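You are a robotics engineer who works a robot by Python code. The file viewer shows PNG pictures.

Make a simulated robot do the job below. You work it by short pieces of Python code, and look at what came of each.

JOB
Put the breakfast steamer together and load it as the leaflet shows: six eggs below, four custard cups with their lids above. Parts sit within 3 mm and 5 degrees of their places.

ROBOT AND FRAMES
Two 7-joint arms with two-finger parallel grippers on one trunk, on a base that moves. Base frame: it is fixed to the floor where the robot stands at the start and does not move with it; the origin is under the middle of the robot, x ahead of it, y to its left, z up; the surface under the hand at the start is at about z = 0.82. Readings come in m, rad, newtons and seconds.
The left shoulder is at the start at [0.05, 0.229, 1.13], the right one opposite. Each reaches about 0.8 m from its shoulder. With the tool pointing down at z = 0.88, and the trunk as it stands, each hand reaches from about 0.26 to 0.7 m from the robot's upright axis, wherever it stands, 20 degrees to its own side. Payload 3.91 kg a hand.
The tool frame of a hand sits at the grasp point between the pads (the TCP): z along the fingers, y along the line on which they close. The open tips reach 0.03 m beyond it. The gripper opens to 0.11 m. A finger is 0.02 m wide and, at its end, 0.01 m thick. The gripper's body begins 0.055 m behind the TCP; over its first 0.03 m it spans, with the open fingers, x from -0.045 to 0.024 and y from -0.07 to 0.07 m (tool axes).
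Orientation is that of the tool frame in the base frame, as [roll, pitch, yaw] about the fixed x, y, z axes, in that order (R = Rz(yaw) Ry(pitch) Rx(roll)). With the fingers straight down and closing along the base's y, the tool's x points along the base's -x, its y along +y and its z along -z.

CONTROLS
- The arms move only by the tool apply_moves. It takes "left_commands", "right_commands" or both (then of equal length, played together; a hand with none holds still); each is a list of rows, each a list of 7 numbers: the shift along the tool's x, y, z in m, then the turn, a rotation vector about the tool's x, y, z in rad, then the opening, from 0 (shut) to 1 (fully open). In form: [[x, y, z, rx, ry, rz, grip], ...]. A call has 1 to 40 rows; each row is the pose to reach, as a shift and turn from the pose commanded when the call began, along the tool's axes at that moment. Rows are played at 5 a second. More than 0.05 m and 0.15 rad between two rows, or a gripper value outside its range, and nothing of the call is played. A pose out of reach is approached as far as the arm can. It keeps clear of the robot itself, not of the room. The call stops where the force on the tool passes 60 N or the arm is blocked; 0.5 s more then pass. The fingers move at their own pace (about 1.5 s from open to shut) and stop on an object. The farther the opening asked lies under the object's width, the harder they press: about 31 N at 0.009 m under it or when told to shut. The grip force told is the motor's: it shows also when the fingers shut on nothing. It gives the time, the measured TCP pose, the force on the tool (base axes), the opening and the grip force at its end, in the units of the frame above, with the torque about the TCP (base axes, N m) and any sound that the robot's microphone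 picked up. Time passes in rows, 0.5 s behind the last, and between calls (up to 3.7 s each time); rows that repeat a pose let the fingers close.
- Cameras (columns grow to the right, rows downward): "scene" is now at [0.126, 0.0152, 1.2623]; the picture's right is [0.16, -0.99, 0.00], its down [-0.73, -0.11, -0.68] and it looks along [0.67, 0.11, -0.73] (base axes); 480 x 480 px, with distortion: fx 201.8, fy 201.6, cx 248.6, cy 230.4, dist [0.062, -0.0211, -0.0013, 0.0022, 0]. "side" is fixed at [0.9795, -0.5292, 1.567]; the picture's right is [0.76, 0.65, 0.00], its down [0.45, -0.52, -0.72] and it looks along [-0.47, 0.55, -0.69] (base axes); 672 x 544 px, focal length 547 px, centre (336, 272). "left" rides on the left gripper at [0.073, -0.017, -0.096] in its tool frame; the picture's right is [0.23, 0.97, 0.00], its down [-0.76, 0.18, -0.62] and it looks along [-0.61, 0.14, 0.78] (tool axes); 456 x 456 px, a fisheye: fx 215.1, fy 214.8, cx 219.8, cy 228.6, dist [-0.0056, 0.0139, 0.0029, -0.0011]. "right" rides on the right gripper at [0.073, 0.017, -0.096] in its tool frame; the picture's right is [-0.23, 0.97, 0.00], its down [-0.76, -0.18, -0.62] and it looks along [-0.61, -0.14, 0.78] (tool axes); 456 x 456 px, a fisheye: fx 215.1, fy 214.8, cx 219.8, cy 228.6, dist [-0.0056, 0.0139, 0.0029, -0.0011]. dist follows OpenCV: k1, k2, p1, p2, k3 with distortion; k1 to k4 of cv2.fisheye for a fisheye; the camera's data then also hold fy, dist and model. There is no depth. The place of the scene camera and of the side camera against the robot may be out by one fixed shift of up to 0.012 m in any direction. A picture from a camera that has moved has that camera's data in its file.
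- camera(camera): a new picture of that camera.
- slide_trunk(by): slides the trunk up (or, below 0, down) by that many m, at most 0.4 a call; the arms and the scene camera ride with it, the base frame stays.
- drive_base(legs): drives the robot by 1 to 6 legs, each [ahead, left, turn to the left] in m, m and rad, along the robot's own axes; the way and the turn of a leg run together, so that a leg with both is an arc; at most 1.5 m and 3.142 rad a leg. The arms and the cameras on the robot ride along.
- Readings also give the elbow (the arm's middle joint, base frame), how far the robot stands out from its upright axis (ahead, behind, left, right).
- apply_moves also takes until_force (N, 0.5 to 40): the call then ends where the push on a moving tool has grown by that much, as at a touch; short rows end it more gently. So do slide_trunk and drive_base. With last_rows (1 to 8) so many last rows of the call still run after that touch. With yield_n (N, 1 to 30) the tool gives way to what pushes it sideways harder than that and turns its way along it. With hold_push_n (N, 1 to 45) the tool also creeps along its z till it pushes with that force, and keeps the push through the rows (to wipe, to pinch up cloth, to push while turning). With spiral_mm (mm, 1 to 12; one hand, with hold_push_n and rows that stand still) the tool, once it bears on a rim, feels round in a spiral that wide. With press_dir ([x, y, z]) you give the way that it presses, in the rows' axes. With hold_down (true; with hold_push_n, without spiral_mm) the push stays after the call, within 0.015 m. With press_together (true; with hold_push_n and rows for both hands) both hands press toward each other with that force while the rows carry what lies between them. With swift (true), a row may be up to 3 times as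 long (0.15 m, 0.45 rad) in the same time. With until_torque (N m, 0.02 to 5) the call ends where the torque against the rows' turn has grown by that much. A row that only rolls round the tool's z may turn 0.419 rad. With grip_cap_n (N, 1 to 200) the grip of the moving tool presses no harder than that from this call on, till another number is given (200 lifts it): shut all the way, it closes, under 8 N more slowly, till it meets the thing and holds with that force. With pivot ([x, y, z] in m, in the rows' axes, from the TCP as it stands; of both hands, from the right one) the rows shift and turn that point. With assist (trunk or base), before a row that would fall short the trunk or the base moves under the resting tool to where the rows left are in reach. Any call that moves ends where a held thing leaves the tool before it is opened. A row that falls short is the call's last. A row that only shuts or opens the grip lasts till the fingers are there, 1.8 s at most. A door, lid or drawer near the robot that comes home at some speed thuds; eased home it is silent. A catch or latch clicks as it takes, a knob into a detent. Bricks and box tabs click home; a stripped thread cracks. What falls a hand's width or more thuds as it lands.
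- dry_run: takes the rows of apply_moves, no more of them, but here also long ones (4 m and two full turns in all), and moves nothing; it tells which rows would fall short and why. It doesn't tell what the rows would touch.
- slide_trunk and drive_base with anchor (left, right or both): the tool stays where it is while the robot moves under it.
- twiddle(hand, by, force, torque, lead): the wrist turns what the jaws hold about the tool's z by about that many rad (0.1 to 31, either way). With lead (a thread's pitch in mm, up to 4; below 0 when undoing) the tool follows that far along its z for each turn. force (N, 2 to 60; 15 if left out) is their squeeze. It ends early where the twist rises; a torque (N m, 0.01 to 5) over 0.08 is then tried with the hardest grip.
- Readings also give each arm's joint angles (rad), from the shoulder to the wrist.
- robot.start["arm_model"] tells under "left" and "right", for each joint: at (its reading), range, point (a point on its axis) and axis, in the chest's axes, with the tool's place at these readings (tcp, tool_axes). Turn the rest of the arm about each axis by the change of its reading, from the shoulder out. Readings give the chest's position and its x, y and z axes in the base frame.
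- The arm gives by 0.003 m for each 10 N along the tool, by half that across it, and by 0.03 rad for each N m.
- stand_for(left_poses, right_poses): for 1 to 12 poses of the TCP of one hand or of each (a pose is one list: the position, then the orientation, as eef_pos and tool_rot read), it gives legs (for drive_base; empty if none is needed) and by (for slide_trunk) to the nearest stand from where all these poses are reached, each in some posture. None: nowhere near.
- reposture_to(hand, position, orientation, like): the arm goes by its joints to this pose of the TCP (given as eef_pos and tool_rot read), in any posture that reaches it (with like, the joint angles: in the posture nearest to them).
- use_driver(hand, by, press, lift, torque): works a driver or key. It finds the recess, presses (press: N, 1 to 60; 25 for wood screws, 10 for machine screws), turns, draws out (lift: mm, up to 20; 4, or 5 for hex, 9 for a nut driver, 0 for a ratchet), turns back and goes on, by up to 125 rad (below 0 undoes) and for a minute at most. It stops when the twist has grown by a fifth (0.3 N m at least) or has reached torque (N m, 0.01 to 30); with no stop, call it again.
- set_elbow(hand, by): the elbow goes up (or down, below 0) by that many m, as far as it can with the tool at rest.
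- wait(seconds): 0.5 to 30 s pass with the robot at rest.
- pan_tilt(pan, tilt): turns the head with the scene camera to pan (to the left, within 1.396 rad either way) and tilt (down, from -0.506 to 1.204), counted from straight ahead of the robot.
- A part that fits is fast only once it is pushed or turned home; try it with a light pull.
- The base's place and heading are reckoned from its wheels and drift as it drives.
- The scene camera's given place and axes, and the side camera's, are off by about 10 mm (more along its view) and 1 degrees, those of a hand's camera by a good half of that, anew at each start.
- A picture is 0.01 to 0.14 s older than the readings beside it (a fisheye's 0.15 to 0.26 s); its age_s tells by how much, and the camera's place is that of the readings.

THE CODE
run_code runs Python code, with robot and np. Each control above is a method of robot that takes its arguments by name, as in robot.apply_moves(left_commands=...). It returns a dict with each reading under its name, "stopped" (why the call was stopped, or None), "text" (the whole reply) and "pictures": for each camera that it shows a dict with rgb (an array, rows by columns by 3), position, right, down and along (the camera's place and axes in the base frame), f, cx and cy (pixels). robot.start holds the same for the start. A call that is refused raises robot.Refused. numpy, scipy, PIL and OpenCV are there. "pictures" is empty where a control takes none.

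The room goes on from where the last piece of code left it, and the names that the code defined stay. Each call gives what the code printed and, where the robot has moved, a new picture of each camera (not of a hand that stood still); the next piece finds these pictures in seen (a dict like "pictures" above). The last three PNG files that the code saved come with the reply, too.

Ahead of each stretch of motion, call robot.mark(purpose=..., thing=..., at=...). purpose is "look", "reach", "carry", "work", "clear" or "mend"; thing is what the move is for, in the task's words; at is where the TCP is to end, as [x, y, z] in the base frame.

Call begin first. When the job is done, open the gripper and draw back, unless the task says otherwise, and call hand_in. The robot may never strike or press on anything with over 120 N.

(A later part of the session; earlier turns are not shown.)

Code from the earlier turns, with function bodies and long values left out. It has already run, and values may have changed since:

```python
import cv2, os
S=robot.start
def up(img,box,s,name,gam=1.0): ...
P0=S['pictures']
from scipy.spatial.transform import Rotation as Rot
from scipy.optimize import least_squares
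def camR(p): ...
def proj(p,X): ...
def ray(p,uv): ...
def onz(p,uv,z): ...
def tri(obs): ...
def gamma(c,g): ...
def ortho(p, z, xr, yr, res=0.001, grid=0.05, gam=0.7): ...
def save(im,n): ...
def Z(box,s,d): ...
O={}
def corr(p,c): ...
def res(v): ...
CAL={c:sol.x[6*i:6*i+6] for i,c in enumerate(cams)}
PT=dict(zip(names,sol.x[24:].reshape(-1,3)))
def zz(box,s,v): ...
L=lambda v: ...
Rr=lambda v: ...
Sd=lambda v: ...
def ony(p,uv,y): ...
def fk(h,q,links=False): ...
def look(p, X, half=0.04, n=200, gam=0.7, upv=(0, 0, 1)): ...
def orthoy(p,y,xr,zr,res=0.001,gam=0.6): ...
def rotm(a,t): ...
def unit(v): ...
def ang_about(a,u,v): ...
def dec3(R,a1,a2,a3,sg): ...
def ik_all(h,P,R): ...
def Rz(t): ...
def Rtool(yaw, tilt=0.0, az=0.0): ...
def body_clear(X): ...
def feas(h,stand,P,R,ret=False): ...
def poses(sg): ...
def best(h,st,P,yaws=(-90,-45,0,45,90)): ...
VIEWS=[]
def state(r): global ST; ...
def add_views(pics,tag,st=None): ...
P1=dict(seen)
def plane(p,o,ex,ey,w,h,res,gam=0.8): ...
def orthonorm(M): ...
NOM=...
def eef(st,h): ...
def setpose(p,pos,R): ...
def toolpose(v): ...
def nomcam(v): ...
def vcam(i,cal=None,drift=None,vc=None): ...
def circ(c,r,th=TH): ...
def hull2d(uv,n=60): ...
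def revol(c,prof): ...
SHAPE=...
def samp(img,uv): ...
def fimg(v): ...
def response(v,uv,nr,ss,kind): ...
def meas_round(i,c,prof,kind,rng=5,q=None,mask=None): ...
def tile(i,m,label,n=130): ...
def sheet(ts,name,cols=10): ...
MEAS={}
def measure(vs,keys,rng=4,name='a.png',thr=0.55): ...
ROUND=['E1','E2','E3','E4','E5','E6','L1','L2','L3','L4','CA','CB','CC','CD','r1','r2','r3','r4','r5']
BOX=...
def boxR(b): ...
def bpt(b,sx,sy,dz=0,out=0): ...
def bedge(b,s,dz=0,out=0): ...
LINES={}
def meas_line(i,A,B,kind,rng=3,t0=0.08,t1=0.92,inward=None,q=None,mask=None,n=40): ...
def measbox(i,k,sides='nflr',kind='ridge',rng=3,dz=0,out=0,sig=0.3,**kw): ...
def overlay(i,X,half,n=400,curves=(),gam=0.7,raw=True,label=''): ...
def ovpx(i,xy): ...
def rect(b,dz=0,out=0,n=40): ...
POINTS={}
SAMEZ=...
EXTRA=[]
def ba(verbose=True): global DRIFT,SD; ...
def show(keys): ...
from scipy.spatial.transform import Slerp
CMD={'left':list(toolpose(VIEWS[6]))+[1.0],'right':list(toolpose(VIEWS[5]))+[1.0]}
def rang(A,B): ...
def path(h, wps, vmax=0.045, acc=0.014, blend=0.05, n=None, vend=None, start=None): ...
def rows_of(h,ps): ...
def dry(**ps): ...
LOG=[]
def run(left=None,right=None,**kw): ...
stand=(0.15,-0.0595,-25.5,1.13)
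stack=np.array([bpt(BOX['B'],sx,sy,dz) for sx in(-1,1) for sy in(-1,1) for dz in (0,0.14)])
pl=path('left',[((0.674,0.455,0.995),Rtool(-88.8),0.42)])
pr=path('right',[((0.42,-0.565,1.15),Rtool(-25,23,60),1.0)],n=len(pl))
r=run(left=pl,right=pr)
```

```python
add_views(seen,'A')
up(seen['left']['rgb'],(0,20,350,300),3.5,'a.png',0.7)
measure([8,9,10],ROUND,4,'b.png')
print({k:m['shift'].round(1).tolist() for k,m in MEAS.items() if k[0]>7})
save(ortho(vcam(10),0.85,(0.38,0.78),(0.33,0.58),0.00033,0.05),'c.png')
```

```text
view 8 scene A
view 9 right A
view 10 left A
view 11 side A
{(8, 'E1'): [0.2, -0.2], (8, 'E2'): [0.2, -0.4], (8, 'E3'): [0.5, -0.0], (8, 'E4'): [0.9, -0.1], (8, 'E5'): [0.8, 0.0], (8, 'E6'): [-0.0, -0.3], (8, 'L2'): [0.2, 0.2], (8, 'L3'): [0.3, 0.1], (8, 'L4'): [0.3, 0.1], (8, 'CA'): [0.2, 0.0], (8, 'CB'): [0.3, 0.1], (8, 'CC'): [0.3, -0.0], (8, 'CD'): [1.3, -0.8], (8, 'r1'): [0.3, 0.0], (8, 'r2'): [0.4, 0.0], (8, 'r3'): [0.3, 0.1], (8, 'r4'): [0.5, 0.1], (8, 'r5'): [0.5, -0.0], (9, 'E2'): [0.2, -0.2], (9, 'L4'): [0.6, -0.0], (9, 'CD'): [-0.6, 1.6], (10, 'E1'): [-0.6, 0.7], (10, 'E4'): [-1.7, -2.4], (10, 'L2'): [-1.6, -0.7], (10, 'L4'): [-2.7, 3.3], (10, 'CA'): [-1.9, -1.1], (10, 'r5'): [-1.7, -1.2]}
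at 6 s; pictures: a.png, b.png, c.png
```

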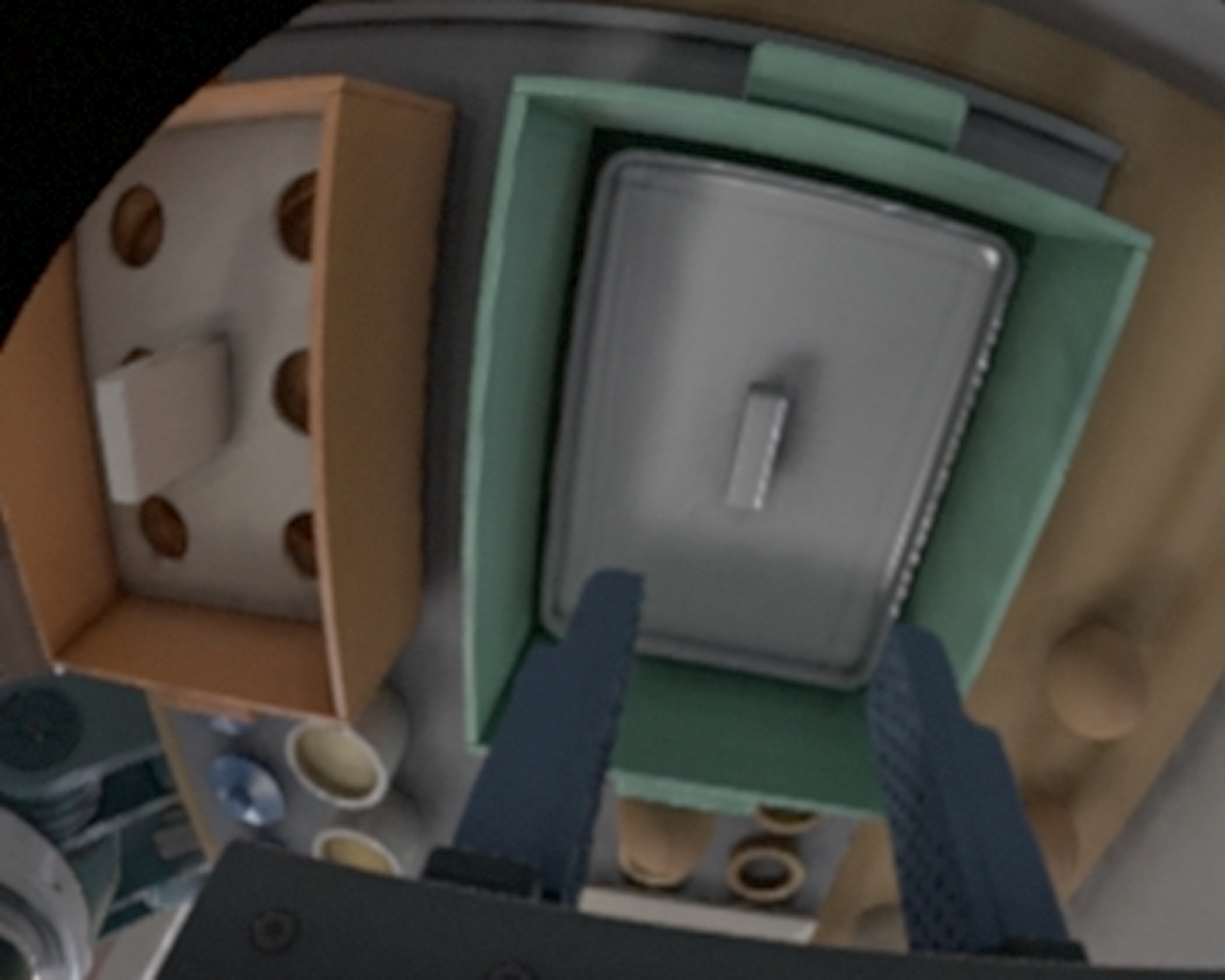

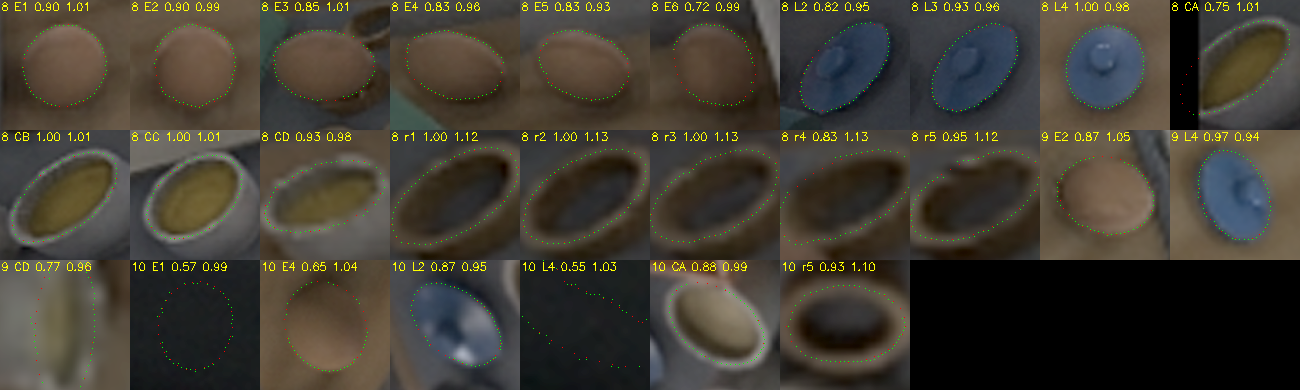

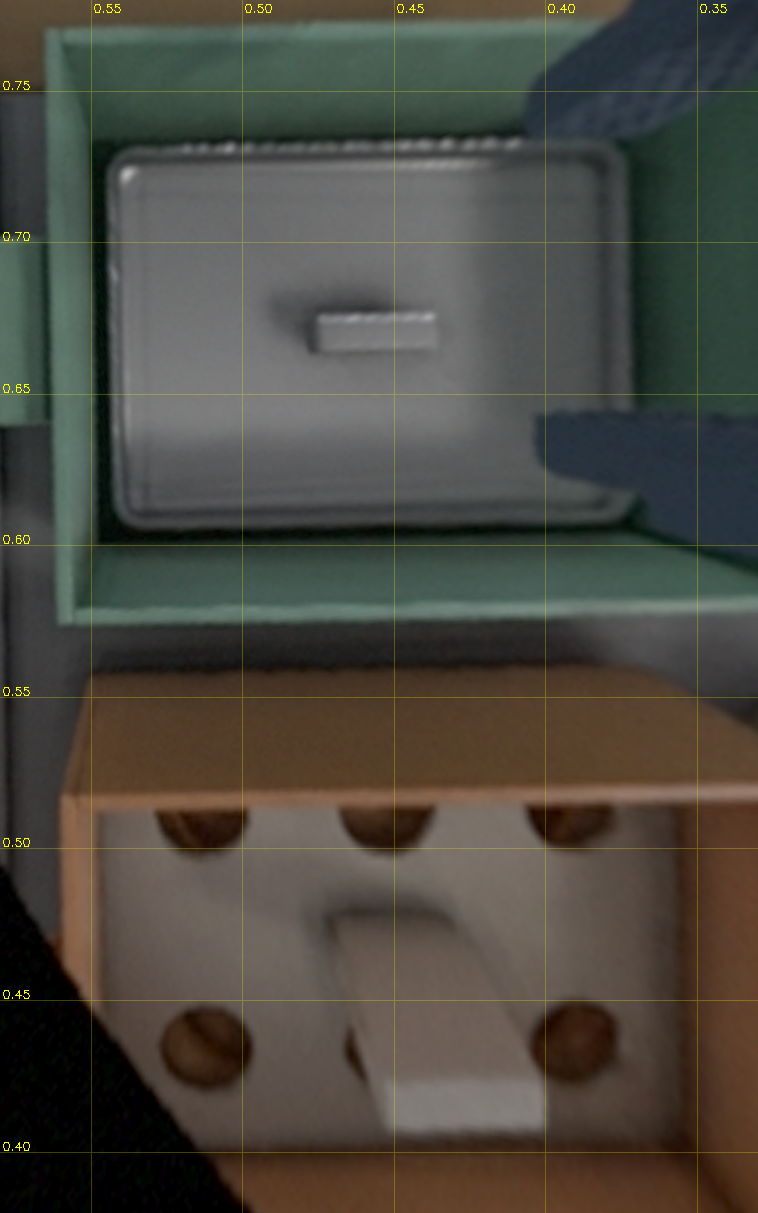

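```python
for k in [(10,'E1'),(10,'L4'),(9,'CD'),(8,'CA')]: MEAS.pop(k,None)
def gmask(i,grow=3):
    v=VIEWS[i]; h=v['cam']
    if h not in NOM: return None
    M=np.zeros((456,456),np.uint8); q=toolcam(h); w=v['st'][h+'_width']
    def box(x,y,z):
        g=np.stack(np.meshgrid(np.linspace(*x,4),np.linspace(*y,8),np.linspace(*z,6)),-1).reshape(-1,3)
        cv2.fillConvexPoly(M,cv2.convexHull(proj(q,g).round().astype(np.int32)),1)
    box((-0.03,0.026),(-0.07,0.07),(-0.16,-0.055))
    for s in(-1,1):
        box((-0.01,0.01),(s*w/2,s*(w/2+0.01)),(-0.01,0.031)); box((-0.012,0.012),(s*w/2,s*(w/2+0.016)),(-0.06,0.0))
    M=cv2.dilate(M,np.ones((2*grow+1,2*grow+1),np.uint8))
    f=lambda uv:M[np.clip(np.nan_to_num(uv[:,1]).round().astype(int),0,455),np.clip(np.nan_to_num(uv[:,0]).round().astype(int),0,455)]==0
    f.M=M; return f
def toolcam(h): return corr(setpose(P0[h],*NOM[h]),CAL[h])
def measure(vs,keys,rng=4,name='a.png',thr=0.55):
    ts=[]
    for i in vs:
        mk=gmask(i)
        for k in keys:
            m=meas_round(i,PT[k],*SHAPE[k[0]],rng=rng,mask=mk)
            if m is None or m['inl']<thr: continue
            MEAS[(i,k)]=m; ts.append(tile(i,m,'%d %s %.2f %.2f'%(i,k,m['inl'],m['scale'])))
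    sheet(ts,name)
for k,uv in Z((0,20),3.5,dict(Gnl=(514,75),Gfl=(1153,239),Gnr=(469,751),Ofl=(342,75),Ofr=(349,724),Onr=(52,672),Fa=(749,391),Fb=(788,396),Fc=(764,512),Fd=(725,506),Ra=(97,378),Rb=(123,378),Rc=(137,502),Rd=(112,500))).items(): POINTS[(10,k)]=uv
POINTS[(3,'Gnl')]=O['side']['Gnl']; PT['Gnl']=np.array([0.597,0.551,0.905])
for k,uv in Z((390,120),5,dict(Fa=(713,411),Fb=(733,419),Ra=(343,148),Rb=(363,153),Rc=(317,190),Rd=(297,184))).items(): POINTS[(3,k)]=uv
for k in ['Fa','Fb','Fc','Fd']: PT[k]=onz(vcam(10),POINTS[(10,k)],0.855)
for k in ['Ra','Rb','Rc','Rd']: PT[k]=onz(vcam(10),POINTS[(10,k)],0.9)
SAMEZ+= [['Fa','Fb','Fc','Fd'],['Ra','Rb','Rc','Rd']]; SAMEZ[5].append('Gnl')
measbox(8,'B'); measbox(9,'B',mask=gmask(9))
ba(False)
BOX['G']=np.array([0.673,0.457,np.radians(1.2),0.074,0.097,0.905,0,0]); BOX['O']=np.array([0.481,0.4525,np.radians(1.2),0.074,0.097,0.905,0,0])
show(['Gnl','Gnr','Gfr','Gfl','Onl','Onr','Ofl','Ofr','Fa','Fb','Fc','Fd','Ra','Rb','Rc','Rd','B'])
print(CAL['left'],SD[('c','left')])
im=gamma(VIEWS[10]['p']['rgb'],0.6).copy(); M=gmask(10,0).M
im=cv2.resize(im,None,fx=2.5,fy=2.5,interpolation=cv2.INTER_CUBIC); M2=cv2.resize(M,None,fx=2.5,fy=2.5,interpolation=cv2.INTER_NEAREST)
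cv2.drawContours(im,cv2.findContours(M2,cv2.RETR_LIST,cv2.CHAIN_APPROX_NONE)[0],-1,(255,0,0),1); save(im,'a.png')
```

```text
Gnl [0.5945 0.5544 0.9072] sd [1.5 1.8 1.9]
Gnr [0.5994 0.3586 0.9073] sd [1.4 1.6 1.9]
Gfr [0.7459 0.3658 0.9072] sd [1.5 2.  1.9]
Gfl [0.7443 0.5575 0.9072] sd [1.4 1.6 1.9]
Onl [0.4033 0.5493 0.907 ] sd [1.9 2.5 1.9]
Onr [0.408  0.3542 0.9076] sd [1.9 2.  1.9]
Ofl [0.5509 0.5534 0.9072] sd [1.6 1.9 1.9]
Ofr [0.5553 0.3599 0.9077] sd [1.4 1.6 1.9]
Fa [0.6654 0.4777 0.8569] sd [1.4 1.6 2.1]
Fb [0.6767 0.4788 0.8569] sd [1.3 1.6 2.1]
Fc [0.6794 0.4392 0.8569] sd [1.3 1.6 2.2]
Fd [0.6666 0.4383 0.8569] sd [1.3 1.6 2.2]
Ra [0.4725 0.4735 0.9112] sd [1.8 1.9 1.9]
Rb [0.4835 0.4737 0.9112] sd [1.8 1.8 2. ]
Rc [0.4835 0.4342 0.9112] sd [1.8 1.8 2. ]
Rd [0.4724 0.434  0.9112] sd [1.8 1.8 2. ]
B [ 0.538  -0.2841] yaw -18.15 [0.0728 0.096  0.8906] [-0.  0.] sd [1.7 1.4 2.8 0.2 0.3 1.7]
[ 0.0007 -0.003   0.0011 -0.0091  0.0065  0.0086] [0.0013 0.0014 0.0021 0.0019 0.0019 0.002 ]
at 6 s; pictures: a.png
```

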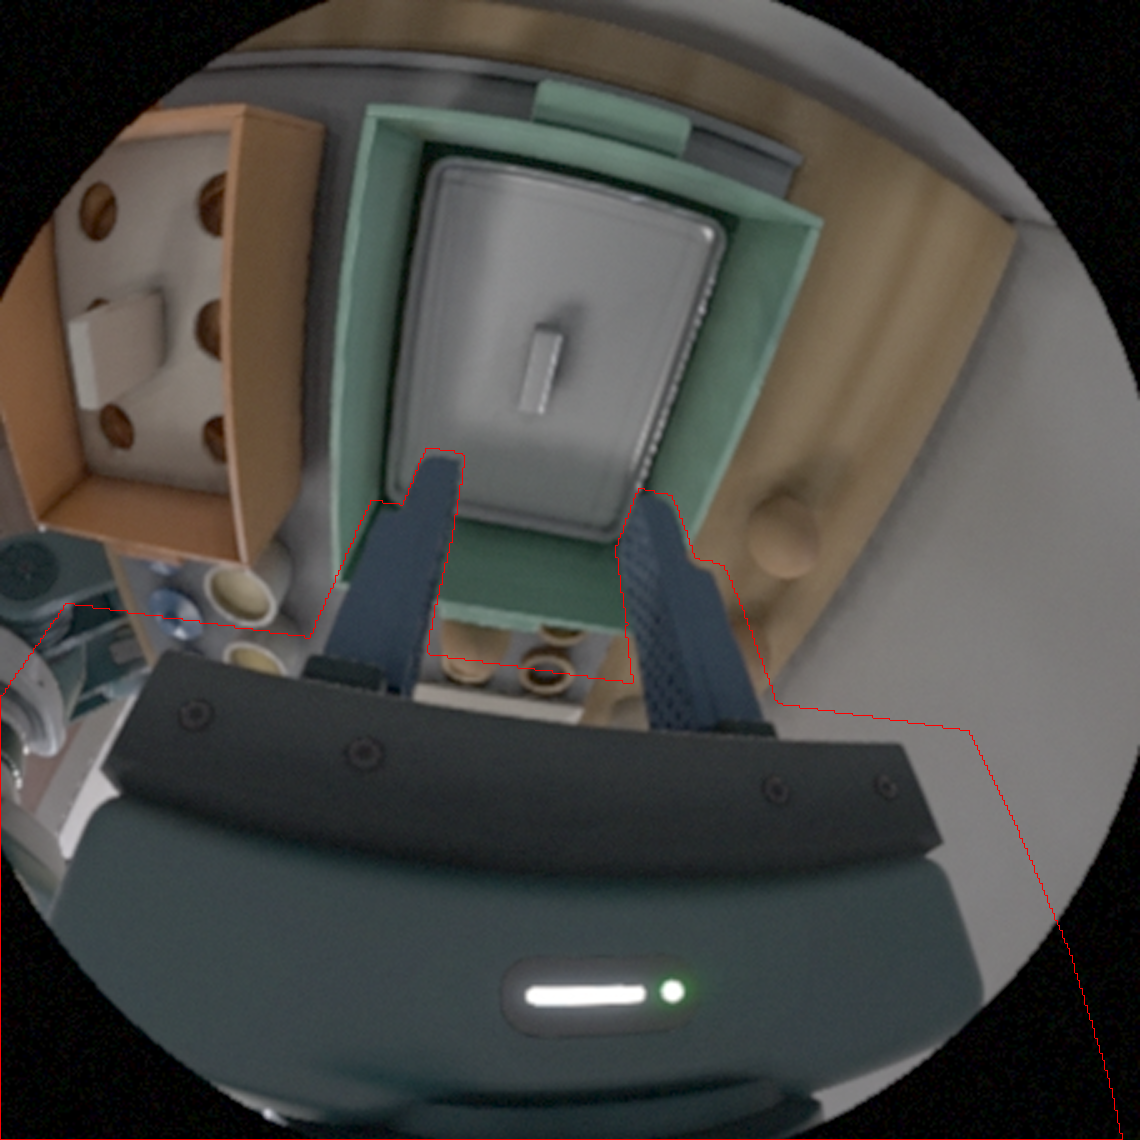

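```python
def crop(i,c,hp=16,s=10,gam=0.6):
    x0,y0=int(c[0])-hp,int(c[1])-hp
    im=gamma(cv2.resize(VIEWS[i]['p']['rgb'][y0:y0+2*hp,x0:x0+2*hp],None,fx=s,fy=s,interpolation=cv2.INTER_CUBIC),gam).copy()
    for k in range(0,2*hp):
        if (x0+k)%5==0: cv2.line(im,(k*s+s//2,0),(k*s+s//2,6),(255,255,0),1); cv2.putText(im,str(x0+k),(k*s-8,18),0,0.33,(255,255,0),1)
        if (y0+k)%5==0: cv2.line(im,(0,k*s+s//2),(6,k*s+s//2),(255,255,0),1); cv2.putText(im,str(y0+k),(8,k*s+8),0,0.33,(255,255,0),1)
    print(i,(x0,y0)); return im
sheet([crop(10,(178,192)),crop(10,(260,210)),crop(6,(128,186)),crop(6,(298,218)),crop(2,(128,186)),crop(2,(298,218)),crop(10,(78,285),gam=.45),crop(10,(354,314),gam=.45),crop(10,(146,301),gam=.45),crop(10,(310,316),gam=.45),crop(10,(66,264)),crop(10,(360,300))],'a.png',4)
```

```text
10 (162, 176)
10 (244, 194)
6 (112, 170)
6 (282, 202)
2 (112, 170)
2 (282, 202)
10 (62, 269)
10 (338, 298)
10 (130, 285)
10 (294, 300)
10 (50, 248)
10 (344, 284)
at 6 s; pictures: a.png
```

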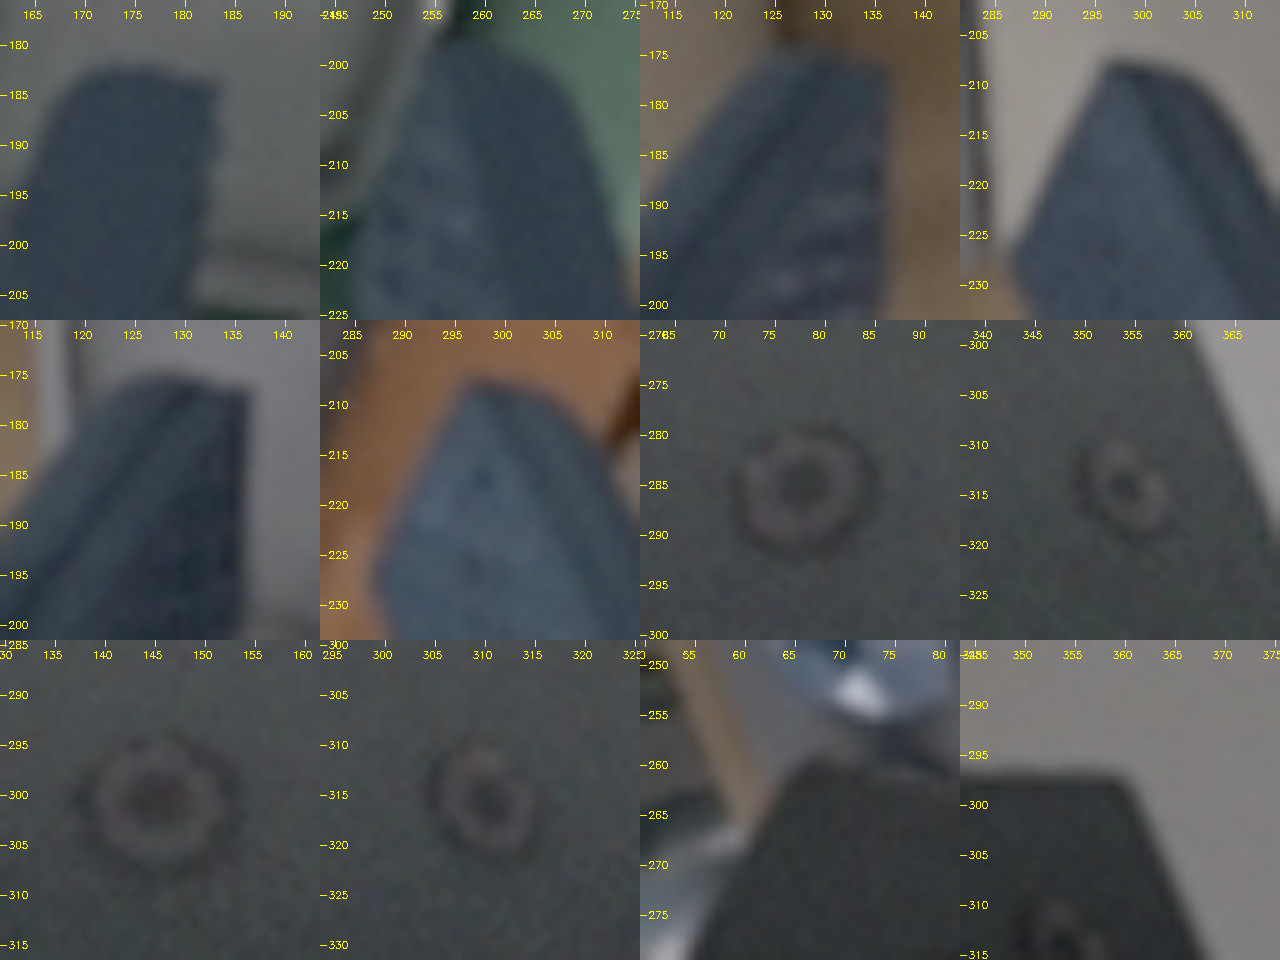

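```python
import inspect
TOOL={'tip':np.array([0.0095,0,0.03]),'s1':np.array([0.018,0.049,-0.063]),'s2':np.array([0.018,0.025,-0.063]),'co':np.array([0.018,0.058,-0.055])}
TOBS=[('tip',1,-1,.0465,(183.5,183.6),.4),('tip',1,1,.0465,(255.8,197.0),.5),('tip',1,-1,.1101,(136.7,176.2),.4),('tip',1,1,.1101,(296.4,207.3),.4),('tip',-1,1,.1101,(286.5,227.0),.8),
      ('s1',1,-1,0,(78.3,285.6),.4),('s1',1,1,0,(353.9,314.3),.4),('s2',1,-1,0,(145.4,300.6),.4),('s2',1,1,0,(310.4,315.6),.4),('co',1,-1,0,(65.6,259.2),.6),('co',1,1,0,(360.3,297.0),.6)]
def tres(c,T):
    q=corr(setpose(P0['left'],*NOM['left']),c); X=np.array([[T[k][0]*sx,(T[k][1]+w/2)*sy,T[k][2]] for k,sx,sy,w,_,_ in TOBS])
    return np.r_[((proj(q,X)-np.array([o[4] for o in TOBS]))/np.array([o[5] for o in TOBS])[:,None]).ravel(),(T['tip']-[0.0095,0,0.03])/[0.0007,0.0004,0.001],(T['s1'][0]-T['s2'][0])/0.0002,(T['s1'][2]-T['s2'][2])/0.0002,(T['co'][2]+0.055)/0.002,(T['co'][0]-T['s1'][0])/0.001]
ks=list(TOOL); un=lambda v:{k:v[6+3*j:9+3*j] for j,k in enumerate(ks)}
s2=least_squares(lambda v:np.r_[tres(v[:6],un(v)),(v[:6]-CAL['left'])/0.05],np.r_[CAL['left'],np.concatenate([TOOL[k] for k in ks])],x_scale=1e-3)
print(s2.x[:6],un(s2.x),s2.fun.round(1))
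Cv=np.linalg.inv(s2.jac.T@s2.jac)[:6,:6]; print(np.sqrt(np.diag(Cv)))
Lm=np.linalg.cholesky(np.linalg.inv(Cv)).T
EXTRA[:]=[([(('c','left'),j,Lm[a,j]) for j in range(6)],Lm[a]@s2.x[:6],1.3) for a in range(6)]
def gmask(i,grow=3):
    v=VIEWS[i]; h=v['cam']
    if h not in NOM: return None
    M=np.zeros((456,456),np.uint8); q=toolcam(h); w=v['st'][h+'_width']
    def box(x,y,z):
        g=np.stack(np.meshgrid(np.linspace(*x,4),np.linspace(*y,8),np.linspace(*z,6)),-1).reshape(-1,3)
        cv2.fillConvexPoly(M,cv2.convexHull(proj(q,g).round().astype(np.int32)),1)
    box((-0.03,0.019),(-0.06,0.06),(-0.16,-0.055))
    for s in(-1,1):
        box((-0.01,0.01),(s*w/2,s*(w/2+0.01)),(-0.01,0.03)); box((-0.011,0.011),(s*w/2,s*(w/2+0.016)),(-0.06,0.0))
    M=cv2.dilate(M,np.ones((2*grow+1,2*grow+1),np.uint8))
    f=lambda uv:M[np.clip(np.nan_to_num(uv[:,1]).round().astype(int),0,455),np.clip(np.nan_to_num(uv[:,0]).round().astype(int),0,455)]==0
    f.M=M; return f
ba()
BOX['G']=np.array([0.671,0.459,np.radians(1.3),0.0748,0.0975,0.907,0,0]); BOX['O']=np.array([0.4795,0.4545,np.radians(1.3),0.0748,0.0975,0.907,0,0])
BOX['T']=np.array([0.672,0.458,np.radians(1.3),0.0635,0.087,0.848,0,0])
measbox(10,'G','nflr','edge',2,mask=gmask(10)); measbox(10,'O','lr','edge',2,mask=gmask(10)); measbox(10,'O','f','edge',1,mask=gmask(10))
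measbox(10,'T','nflr','up',3,mask=gmask(10),t0=.12,t1=.88)
measbox(3,'G','nl','edge',1.4);measbox(3,'O','nl','edge',1.4); measbox(3,'G','f','edge',1.0,t0=0.1,t1=0.9)
for key in [(3,'G','f',0,0)]: LINES.pop(key,None)
ba(False); show(['B','G','O','T','Fa','Fb','Fc','Fd'])
sheet([overlay(10,bpt(BOX['G'],0,0),0.125,650,[rect(BOX['G']),rect(BOX['T']),rect(BOX['O'])]),overlay(3,bpt(BOX['G'],-1,0),0.2,650,[rect(BOX['G']),rect(BOX['T']),rect(BOX['O'])])],'a.png',2)
```

```text
[ 0.0008 -0.003   0.001  -0.0064  0.0056  0.0107] {'tip': array([0.0094, 0.0006, 0.03  ]), 's1': array([ 0.0231,  0.0451, -0.0634]), 's2': array([ 0.0232,  0.0249, -0.0633]), 'co': array([ 0.0227,  0.0539, -0.0551])} [ 1.   0.2 -1.2  1.1 -0.5 -0.3  0.5 -0.9  0.   0.1 -0.1 -0.3 -0.3  0.1  0.   0.3  0.1 -0.1  0.2  0.   0.3 -0.  -0.2  1.5  0.  -0.1 -0.3 -0.1 -0.5  0.  -0.
 -0.   0.1 -0.   0. ]
[0.0012 0.005  0.0015 0.0359 0.0076 0.0057]
scene [-0.002  -0.0068  0.003  -0.0035 -0.0218  0.0014] [0.001  0.0012 0.0015 0.0018 0.0016 0.0014]
side [ 0.0032 -0.0004  0.0027 -0.0006 -0.0031 -0.011 ] [0.0026 0.0021 0.0023 0.0017 0.0021 0.0016]
left [ 0.0007 -0.0032  0.0007 -0.0093  0.0063  0.0094] [0.0003 0.0007 0.0012 0.0018 0.0014 0.0013]
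right [-0.0003  0.0017 -0.007   0.0016  0.0004 -0.0023] [0.0011 0.0012 0.0015 0.002  0.0019 0.0016]
drift [-0.0004 -0.0001 -0.0046] res {0: (0.3, 3.0), 1: (0.2, 1.7), 2: (0.2, 1.9), 3: (0.3, 1.5), 4: (0.2, 0.5), 5: (0.2, 0.9), 6: (0.2, 0.7), 8: (0.2, 1.0), 9: (0.2, 0.9), 10: (0.1, 2.2)}
B [ 0.5374 -0.284 ] yaw -18.20 [0.0728 0.0961 0.8905] [-0.  0.] sd [1.  0.8 2.1 0.2 0.2 1.1]
G [0.6717 0.4596] yaw 1.29 [0.0765 0.0977 0.9049] [-0. -0.] sd [0.6 0.8 2.6 0.5 0.6 1.5]
O [0.479  0.4551] yaw 1.03 [0.0732 0.0963 0.9058] [-0.  0.] sd [ 7.9  4.   3.7  1.5 14.2 11. ]
T [0.6715 0.4586] yaw 1.14 [0.0647 0.0877 0.8484] [-0. -0.] sd [ 1.3  5.3  3.6  4.8  6.5 17.5]
Fa [0.6654 0.4781 0.857 ] sd [0.8 1.  1.6]
Fb [0.6768 0.4793 0.857 ] sd [0.8 1.  1.6]
Fc [0.6794 0.4396 0.857 ] sd [0.9 1.1 1.7]
Fd [0.6666 0.4387 0.857 ] sd [0.9 1.1 1.7]
at 6 s; pictures: a.png
```

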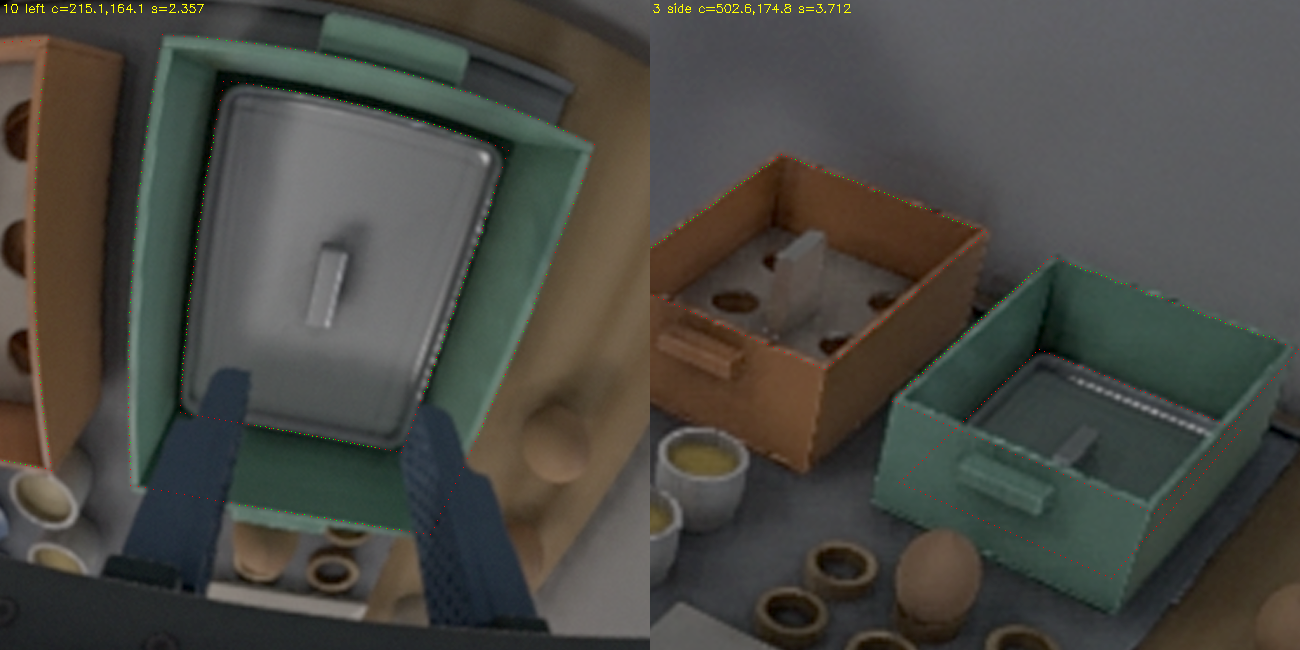

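```python
def fkpose(st,h):
    P,R=fk(h,st[h+'_joint angles']); Rc=orthonorm(np.array(st['chest axes']).T); return Rc@P+np.array(st['chest position']),Rc@R
def cmp(i,h='left'):
    v=VIEWS[i]; P,R=toolpose(v); Pe,Re=eef(v['st'],h); Pf,Rf=fkpose(v['st'],h)
    print(i,'fused',P,'eef-',((Pe-P)*1e3).round(1),'fk-',((Pf-P)*1e3).round(1),np.degrees(Rot.from_matrix(Rf@R.T).as_rotvec()).round(2),'cmd-',((CMD[h][0]-P)*1e3).round(1),np.degrees(Rot.from_matrix(CMD[h][1]@R.T).as_rotvec()).round(2))
for i in (2,6,10): cmp(i)
def grip(h,g,n=1,**kw):
    return run(**{h:[(CMD[h][0],CMD[h][1],g)]*n},**kw)
Rg=Rtool(-88.8)
pl=path('left',[((0.672,0.459,0.8775),Rg,0.3)],vmax=0.035,acc=0.012)
robot.mark(purpose='reach',thing='drip tray',at=[0.672,0.459,0.8765])
r=run(left=pl)
def snap(tag,cs=('left',)):
    out=[]
    for c in cs:
        r=robot.camera(camera=c); p=r['pictures'][c]
        VIEWS.append(dict(cam=c,p=p,tag=tag,st=dict(ST))); out.append(len(VIEWS)-1); print('view',out[-1],c,tag)
    return out
i,=snap('dripgrasp'); cmp(i)
if abs(r['left_force'][2])<8: r=grip('left',0.0)
```

```text
2 fused [0.3607 0.209  1.0581] eef- [-0.4 -0.2  0.8] fk- [-0.5  0.5  1. ] [ 0.04 -0.05  0.11] cmd- [313.3 246.  -63.1] [  0.02  -0.   -88.77]
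6 fused [ 0.5656 -0.0267  1.0597] eef- [-0.1  0.1  0.3] fk- [-0.7  0.8 -0.5] [-0.01 -0.06  0.11] cmd- [108.4 481.7 -64.7] [ -0.     0.01 -63.34]
10 fused [0.6744 0.4559 0.993 ] eef- [-0.1 -0.4 -0.1] fk- [0.2 0.1 1.3] [ 0.07 -0.01 -0.01] cmd- [-0.4 -0.9  2. ] [-0.2  -0.11 -0.07]
t 7.3 left 7 rows at [0.6713 0.4592 0.8762] err mm [-0.7  0.2 -1.3] deg [ 0.18 -0.26  0.07] F [-0.8, 0.8, 0.4] T [0.02, 0.03, -0.04] w 0.0336 0.1 q [1.403, 1.799, -1.663, 1.318, 1.672, -1.33, -1.599] elb [0.3789, 0.4248, 1.1335] chest 1.1274
["left joints allow a turn about the tool's z of: [1.396, -4.538]"]
view 12 left dripgrasp
12 fused [0.6714 0.4597 0.8761] eef- [-0.1 -0.5  0.1] fk- [-0.1 -0.7 -0.6] [-0.06  0.06  0.02] cmd- [ 0.6 -0.7  1.4] [-0.16  0.25 -0.07]
t 8.1 left 1 rows at [0.6714 0.4593 0.8761] err mm [-0.6  0.3 -1.4] deg [ 0.18 -0.26  0.07] F [-0.3, 0.3, 0.3] T [-0.01, 0.0, -0.01] w 0.0113 31.4 q [1.403, 1.799, -1.663, 1.318, 1.672, -1.33, -1.6] elb [0.3789, 0.4248, 1.1335] chest 1.1274
['left_mean force: [0.13, 0.05, 0.4]', 'right_mean force: [-0.07, -0.05, 0.14]', "left joints allow a turn about the tool's z of: [1.396, -4.538]"]
at 8 s; pictures: scene, left, side
```

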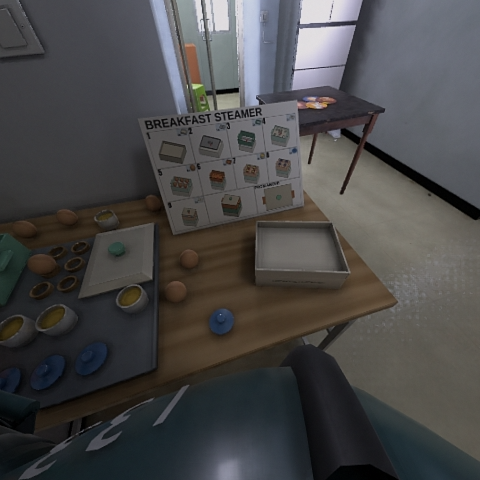

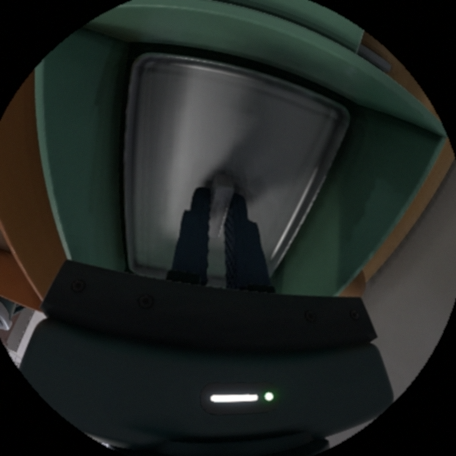

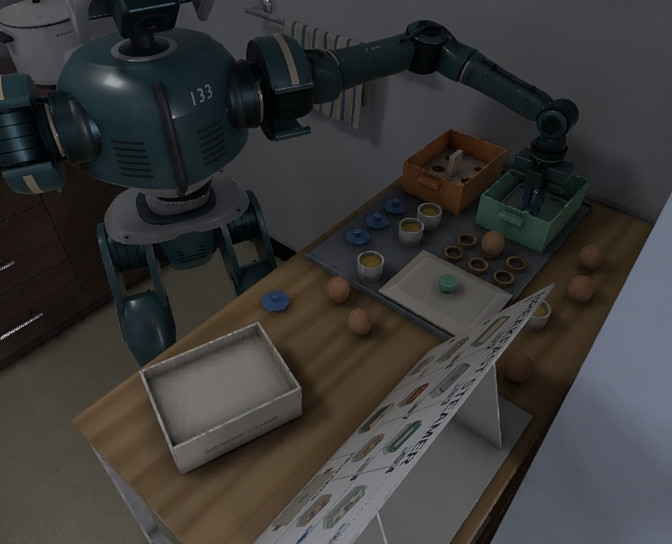

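```python
def toolpose(v):
    h=v['cam']; P,R=eef(v['st'],h); t,Rn=NOM[h]; R2=camR(v['p'])@Rn.T; Pf,Rf=fkpose(v['st'],h); Rm=orthonorm(R+R2+Rf); P2=v['p']['position']-Rm@t
    return 0.4*P+0.35*P2+0.25*Pf,Rm
for v in VIEWS: v.pop('nom',None)
add_views({'left':seen['left']},'dripheld')
measbox(12,'T','nflr','up',5,mask=gmask(12),t0=.12,t1=.88)
measbox(12,'G','nfl','edge',4,mask=gmask(12))
ba(); show(['B','G','T'])
BOX['T2']=BOX['T'].copy()
def fitbox(k,views,free=(0,1,2),kind='up',rng=4,sides='nflr',**kw):
    # pose of one box from its edges in the given views, cameras held fixed
    for key in [key for key in LINES if key[1]==k and key[0] in views]: LINES.pop(key)
    for i in views: measbox(i,k,sides[i] if isinstance(sides,dict) else sides,kind,rng,mask=gmask(i),**kw)
    return solvebox(k,views,free)
def solvebox(k,views,free=(0,1,2)):
    L=[(vcam(key[0]),key[2],m) for key,m in LINES.items() if key[1]==k and key[0] in views]; free=list(free); b0=BOX[k].copy()
    def f(x):
        b=b0.copy(); b[free]=x; r=[]
        for q,s,m in L:
            A,B=bedge(b,s,m['dz'],m['out']); nn=unit(np.cross(A-q['position'],B-q['position'])); r+=list(ray(q,m['ends'])@nn*q['f'])
        return np.r_[r,(x-b0[free])/0.05]
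    s=least_squares(f,b0[free],x_scale=1e-3,loss='soft_l1',f_scale=0.4); BOX[k][free]=s.x; b=BOX[k]
    print(k,b[:2],'yaw %.2f'%np.degrees(b[2]),b[3:6],np.degrees(b[6:]).round(2),'res',s.fun[:-len(free)].round(1),[key[0:3:2] for key in LINES if key[1]==k and key[0] in views])
def droplines(k):
    for key in [key for key in LINES if key[1]==k]: LINES.pop(key)
fitbox('T2',[13],t0=.12,t1=.88)
sheet([overlay(12,bpt(BOX['T'],0,0),0.16,650,[rect(BOX['G']),rect(BOX['T'])]),overlay(13,bpt(BOX['T'],0,0),0.16,650,[rect(BOX['G']),rect(BOX['T2'])])],'a.png',2)
droplines('T2')
def inhand(k,i):
    P,R=toolpose(VIEWS[i]); b=BOX[k]; t=R.T@(bpt(b,0,0)-P); Rr=R.T@boxR(b); print('in hand',t,np.degrees(Rot.from_matrix(Rr@Rtool(-90)).as_rotvec()).round(2)); return t,Rr
HELD=inhand('T2',13)
def tcp_for(held,c,yaw):
    R=Rz(yaw)@held[1].T; return np.array(c)-R@held[0],R
B=BOX['B']; Pp,Rp=tcp_for(HELD,(B[0],B[1],B[5]+0.028),B[2]); print(Pp,Rot.from_matrix(Rp).as_euler('xyz'))
pl=path('left',[((0.672,0.459,1.0),),((Pp[0],Pp[1],1.0),Rp),(Pp,)],blend=[0.04,0.05])
dry(left=pl)
print(np.array([p[0] for p in pl]))
```

```text
view 13 left dripheld
scene [-0.0022 -0.007   0.003  -0.0039 -0.0222  0.0014] [0.0009 0.0012 0.0015 0.0018 0.0015 0.0013]
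side [ 0.003   0.0001  0.0037  0.0004 -0.0027 -0.0115] [0.0025 0.002  0.0022 0.0017 0.0021 0.0015]
left [ 0.0007 -0.003   0.0009 -0.0082  0.0065  0.0097] [0.0003 0.0007 0.0012 0.0015 0.0013 0.0012]
right [-0.0002  0.0016 -0.0068  0.0019  0.001  -0.0029] [0.0011 0.0012 0.0014 0.002  0.0018 0.0015]
drift [-0.0002 -0.0002 -0.0047] res {0: (0.3, 3.0), 1: (0.2, 1.7), 2: (0.2, 1.9), 3: (0.3, 1.5), 4: (0.2, 0.6), 5: (0.2, 1.0), 6: (0.2, 0.7), 8: (0.2, 1.0), 9: (0.2, 0.7), 10: (0.2, 2.1), 12: (0.2, 0.9)}
B [ 0.5375 -0.2835] yaw -18.17 [0.0728 0.096  0.8906] [-0.  0.] sd [1.  0.8 2.1 0.2 0.2 1.1]
G [0.6713 0.4598] yaw 1.26 [0.0762 0.0971 0.9062] [-0. -0.] sd [0.5 0.8 2.1 0.4 0.5 1.3]
T [0.6714 0.4573] yaw 1.17 [0.0656 0.0888 0.8453] [-0. -0.] sd [0.5 0.8 2.3 0.5 0.5 1.6]
T2 [0.672  0.4572] yaw 1.35 [0.0656 0.0888 0.8453] [-0.01 -0.  ] res [-0.9 -0.4  1.2  1.3  0.1 -0.1] [(13, 'n'), (13, 'f'), (13, 'l')]
in hand [-0.0023  0.0005  0.0305] [ 0.23 -0.14 -0.1 ]
[ 0.5377 -0.2812  0.9492] [ 3.1376 -0.0025  1.2518]
dry {'left': 23} every row is in reach
[[ 0.672   0.459   0.8859]
 [ 0.672   0.459   0.9078]
 [ 0.672   0.459   0.9433]
 [ 0.6704  0.4499  0.9852]
 [ 0.663   0.4097  0.9997]
 [ 0.6551  0.366   1.    ]
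 [ 0.6472  0.3223  1.    ]
 [ 0.6393  0.2787  1.    ]
 [ 0.6314  0.235   1.    ]
 [ 0.6234  0.1913  1.    ]
 [ 0.6155  0.1477  1.    ]
 [ 0.6076  0.104   1.    ]
 [ 0.5997  0.0603  1.    ]
 [ 0.5917  0.0167  1.    ]
 [ 0.5838 -0.027   1.    ]
 [ 0.5759 -0.0706  1.    ]
 [ 0.568  -0.1143  1.    ]
 [ 0.56   -0.158   1.    ]
 [ 0.5521 -0.2016  1.    ]
 [ 0.5443 -0.2448  0.9959]
 [ 0.539  -0.2742  0.978 ]
 [ 0.5377 -0.2811  0.9575]
 [ 0.5377 -0.2812  0.9492]]
at 8 s; pictures: scene, side, a.png
```

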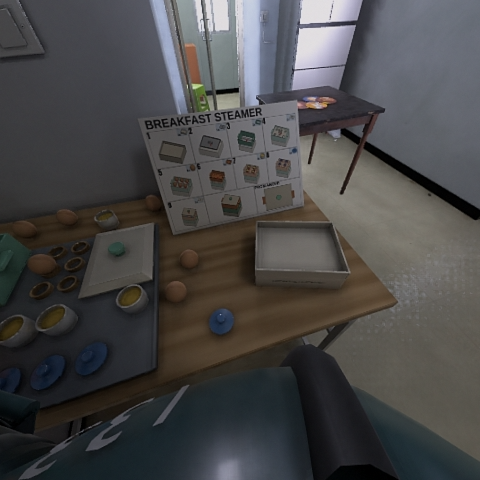

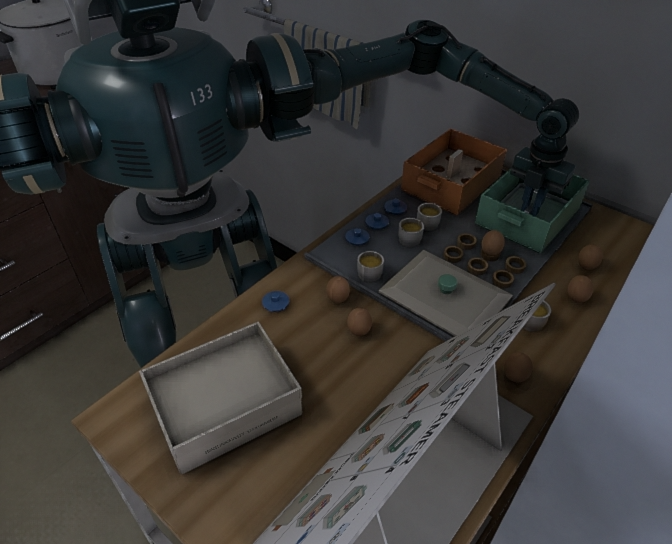

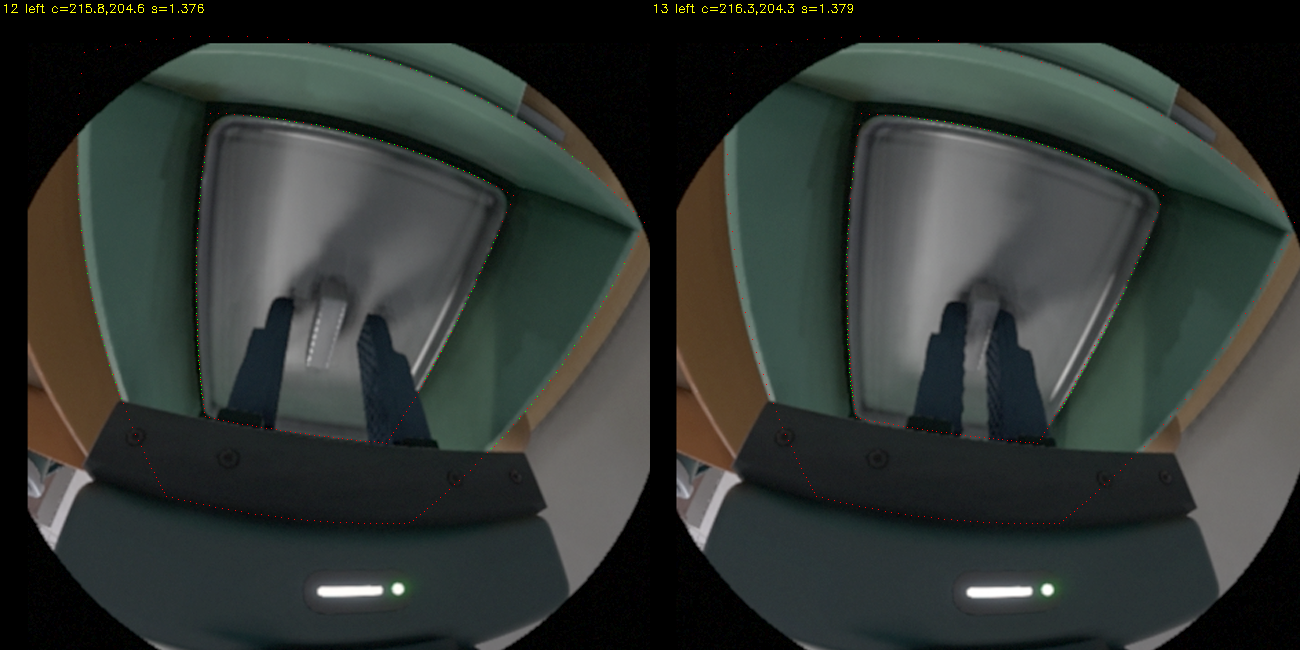

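```python
Pp[1]-=0.001
pl=path('left',[((0.672,0.459,1.005),),((Pp[0],Pp[1],1.0),Rp),(Pp,)],blend=[0.04,0.05])
robot.mark(purpose='carry',thing='drip tray',at=[float(Pp[0]),float(Pp[1]),0.91])
r=run(left=pl)
```

```text
t 13.1 left 23 rows at [ 0.5384 -0.2832  0.9487] err mm [ 0.7 -1.  -0.5] deg [ 0.07 -0.06  0.01] F [-0.3, -0.1, -1.4] T [0.04, 0.01, -0.02] w 0.0115 31.0 q [1.534, 0.14, -1.503, 1.492, 1.525, -1.635, -0.096] elb [0.5833, 0.0132, 1.1199] chest 1.1297
["left joints allow a turn about the tool's z of: [2.793, -3.142]"]
at 13 s; pictures: scene, left, side
```

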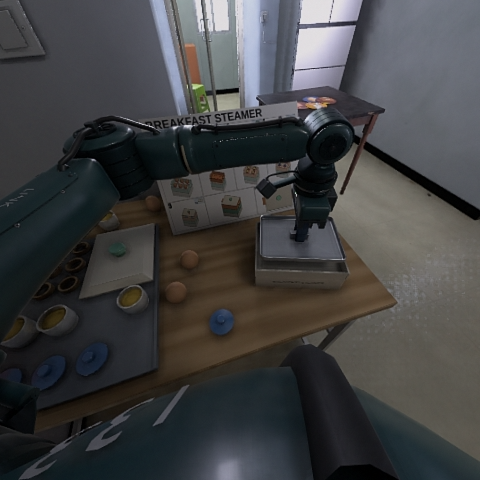

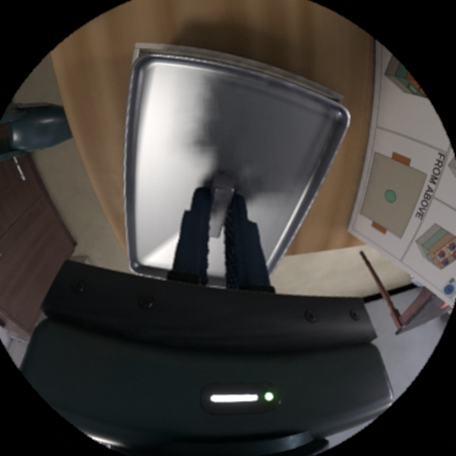

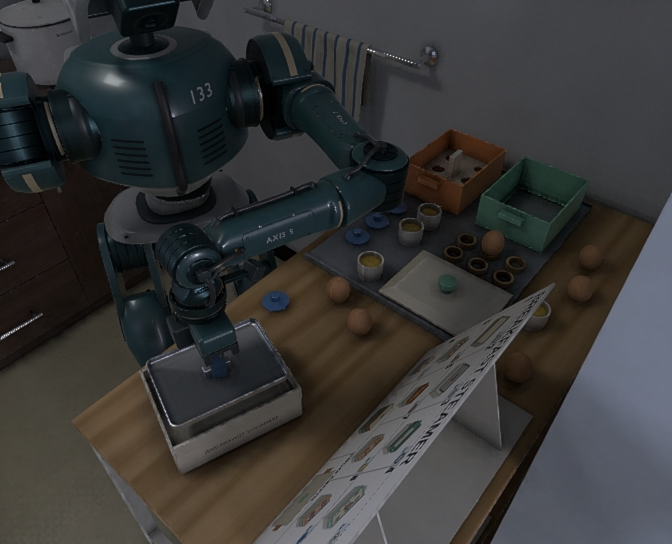

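```python
add_views(seen,'driphover'); ir,=snap('driphover',('right',)); isc,il,isd=ir-3,ir-2,ir-1
def heldbox(k,held,i):
    P,R=toolpose(VIEWS[i]); Rb=R@held[1]; yaw=np.arctan2(Rb[1,0],Rb[0,0]); rv=Rot.from_matrix(Rz(-yaw)@Rb).as_rotvec(); c=P+R@held[0]
    BOX[k][[0,1,5]]=c; BOX[k][2]=yaw; BOX[k][6:]=rv[:2]
heldbox('T2',HELD,il); print(BOX['T2'])
measbox(il,'B','l','ridge',3,mask=gmask(il)); measbox(ir,'B','nr',mask=gmask(ir)); measbox(isc,'B','n')
ba(False); show(['B'])
B=BOX['B']
sheet([overlay(i,bpt(B,0,0,0.01),0.14,600,[rect(B,n=25),rect(BOX['T2'],n=60)],raw=False) for i in (isc,il,isd,ir)],'a.png',2)
```

```text
view 14 scene driphover
view 15 right driphover
view 16 left driphover
view 17 side driphover
view 18 right driphover
[ 0.5378 -0.2848 -0.3172  0.0656  0.0888  0.9169  0.0021  0.    ]
B [ 0.5375 -0.2834] yaw -18.19 [0.0728 0.096  0.8905] [-0.  0.] sd [0.8 0.6 1.8 0.2 0.2 1.1]
at 13 s; pictures: a.png
```

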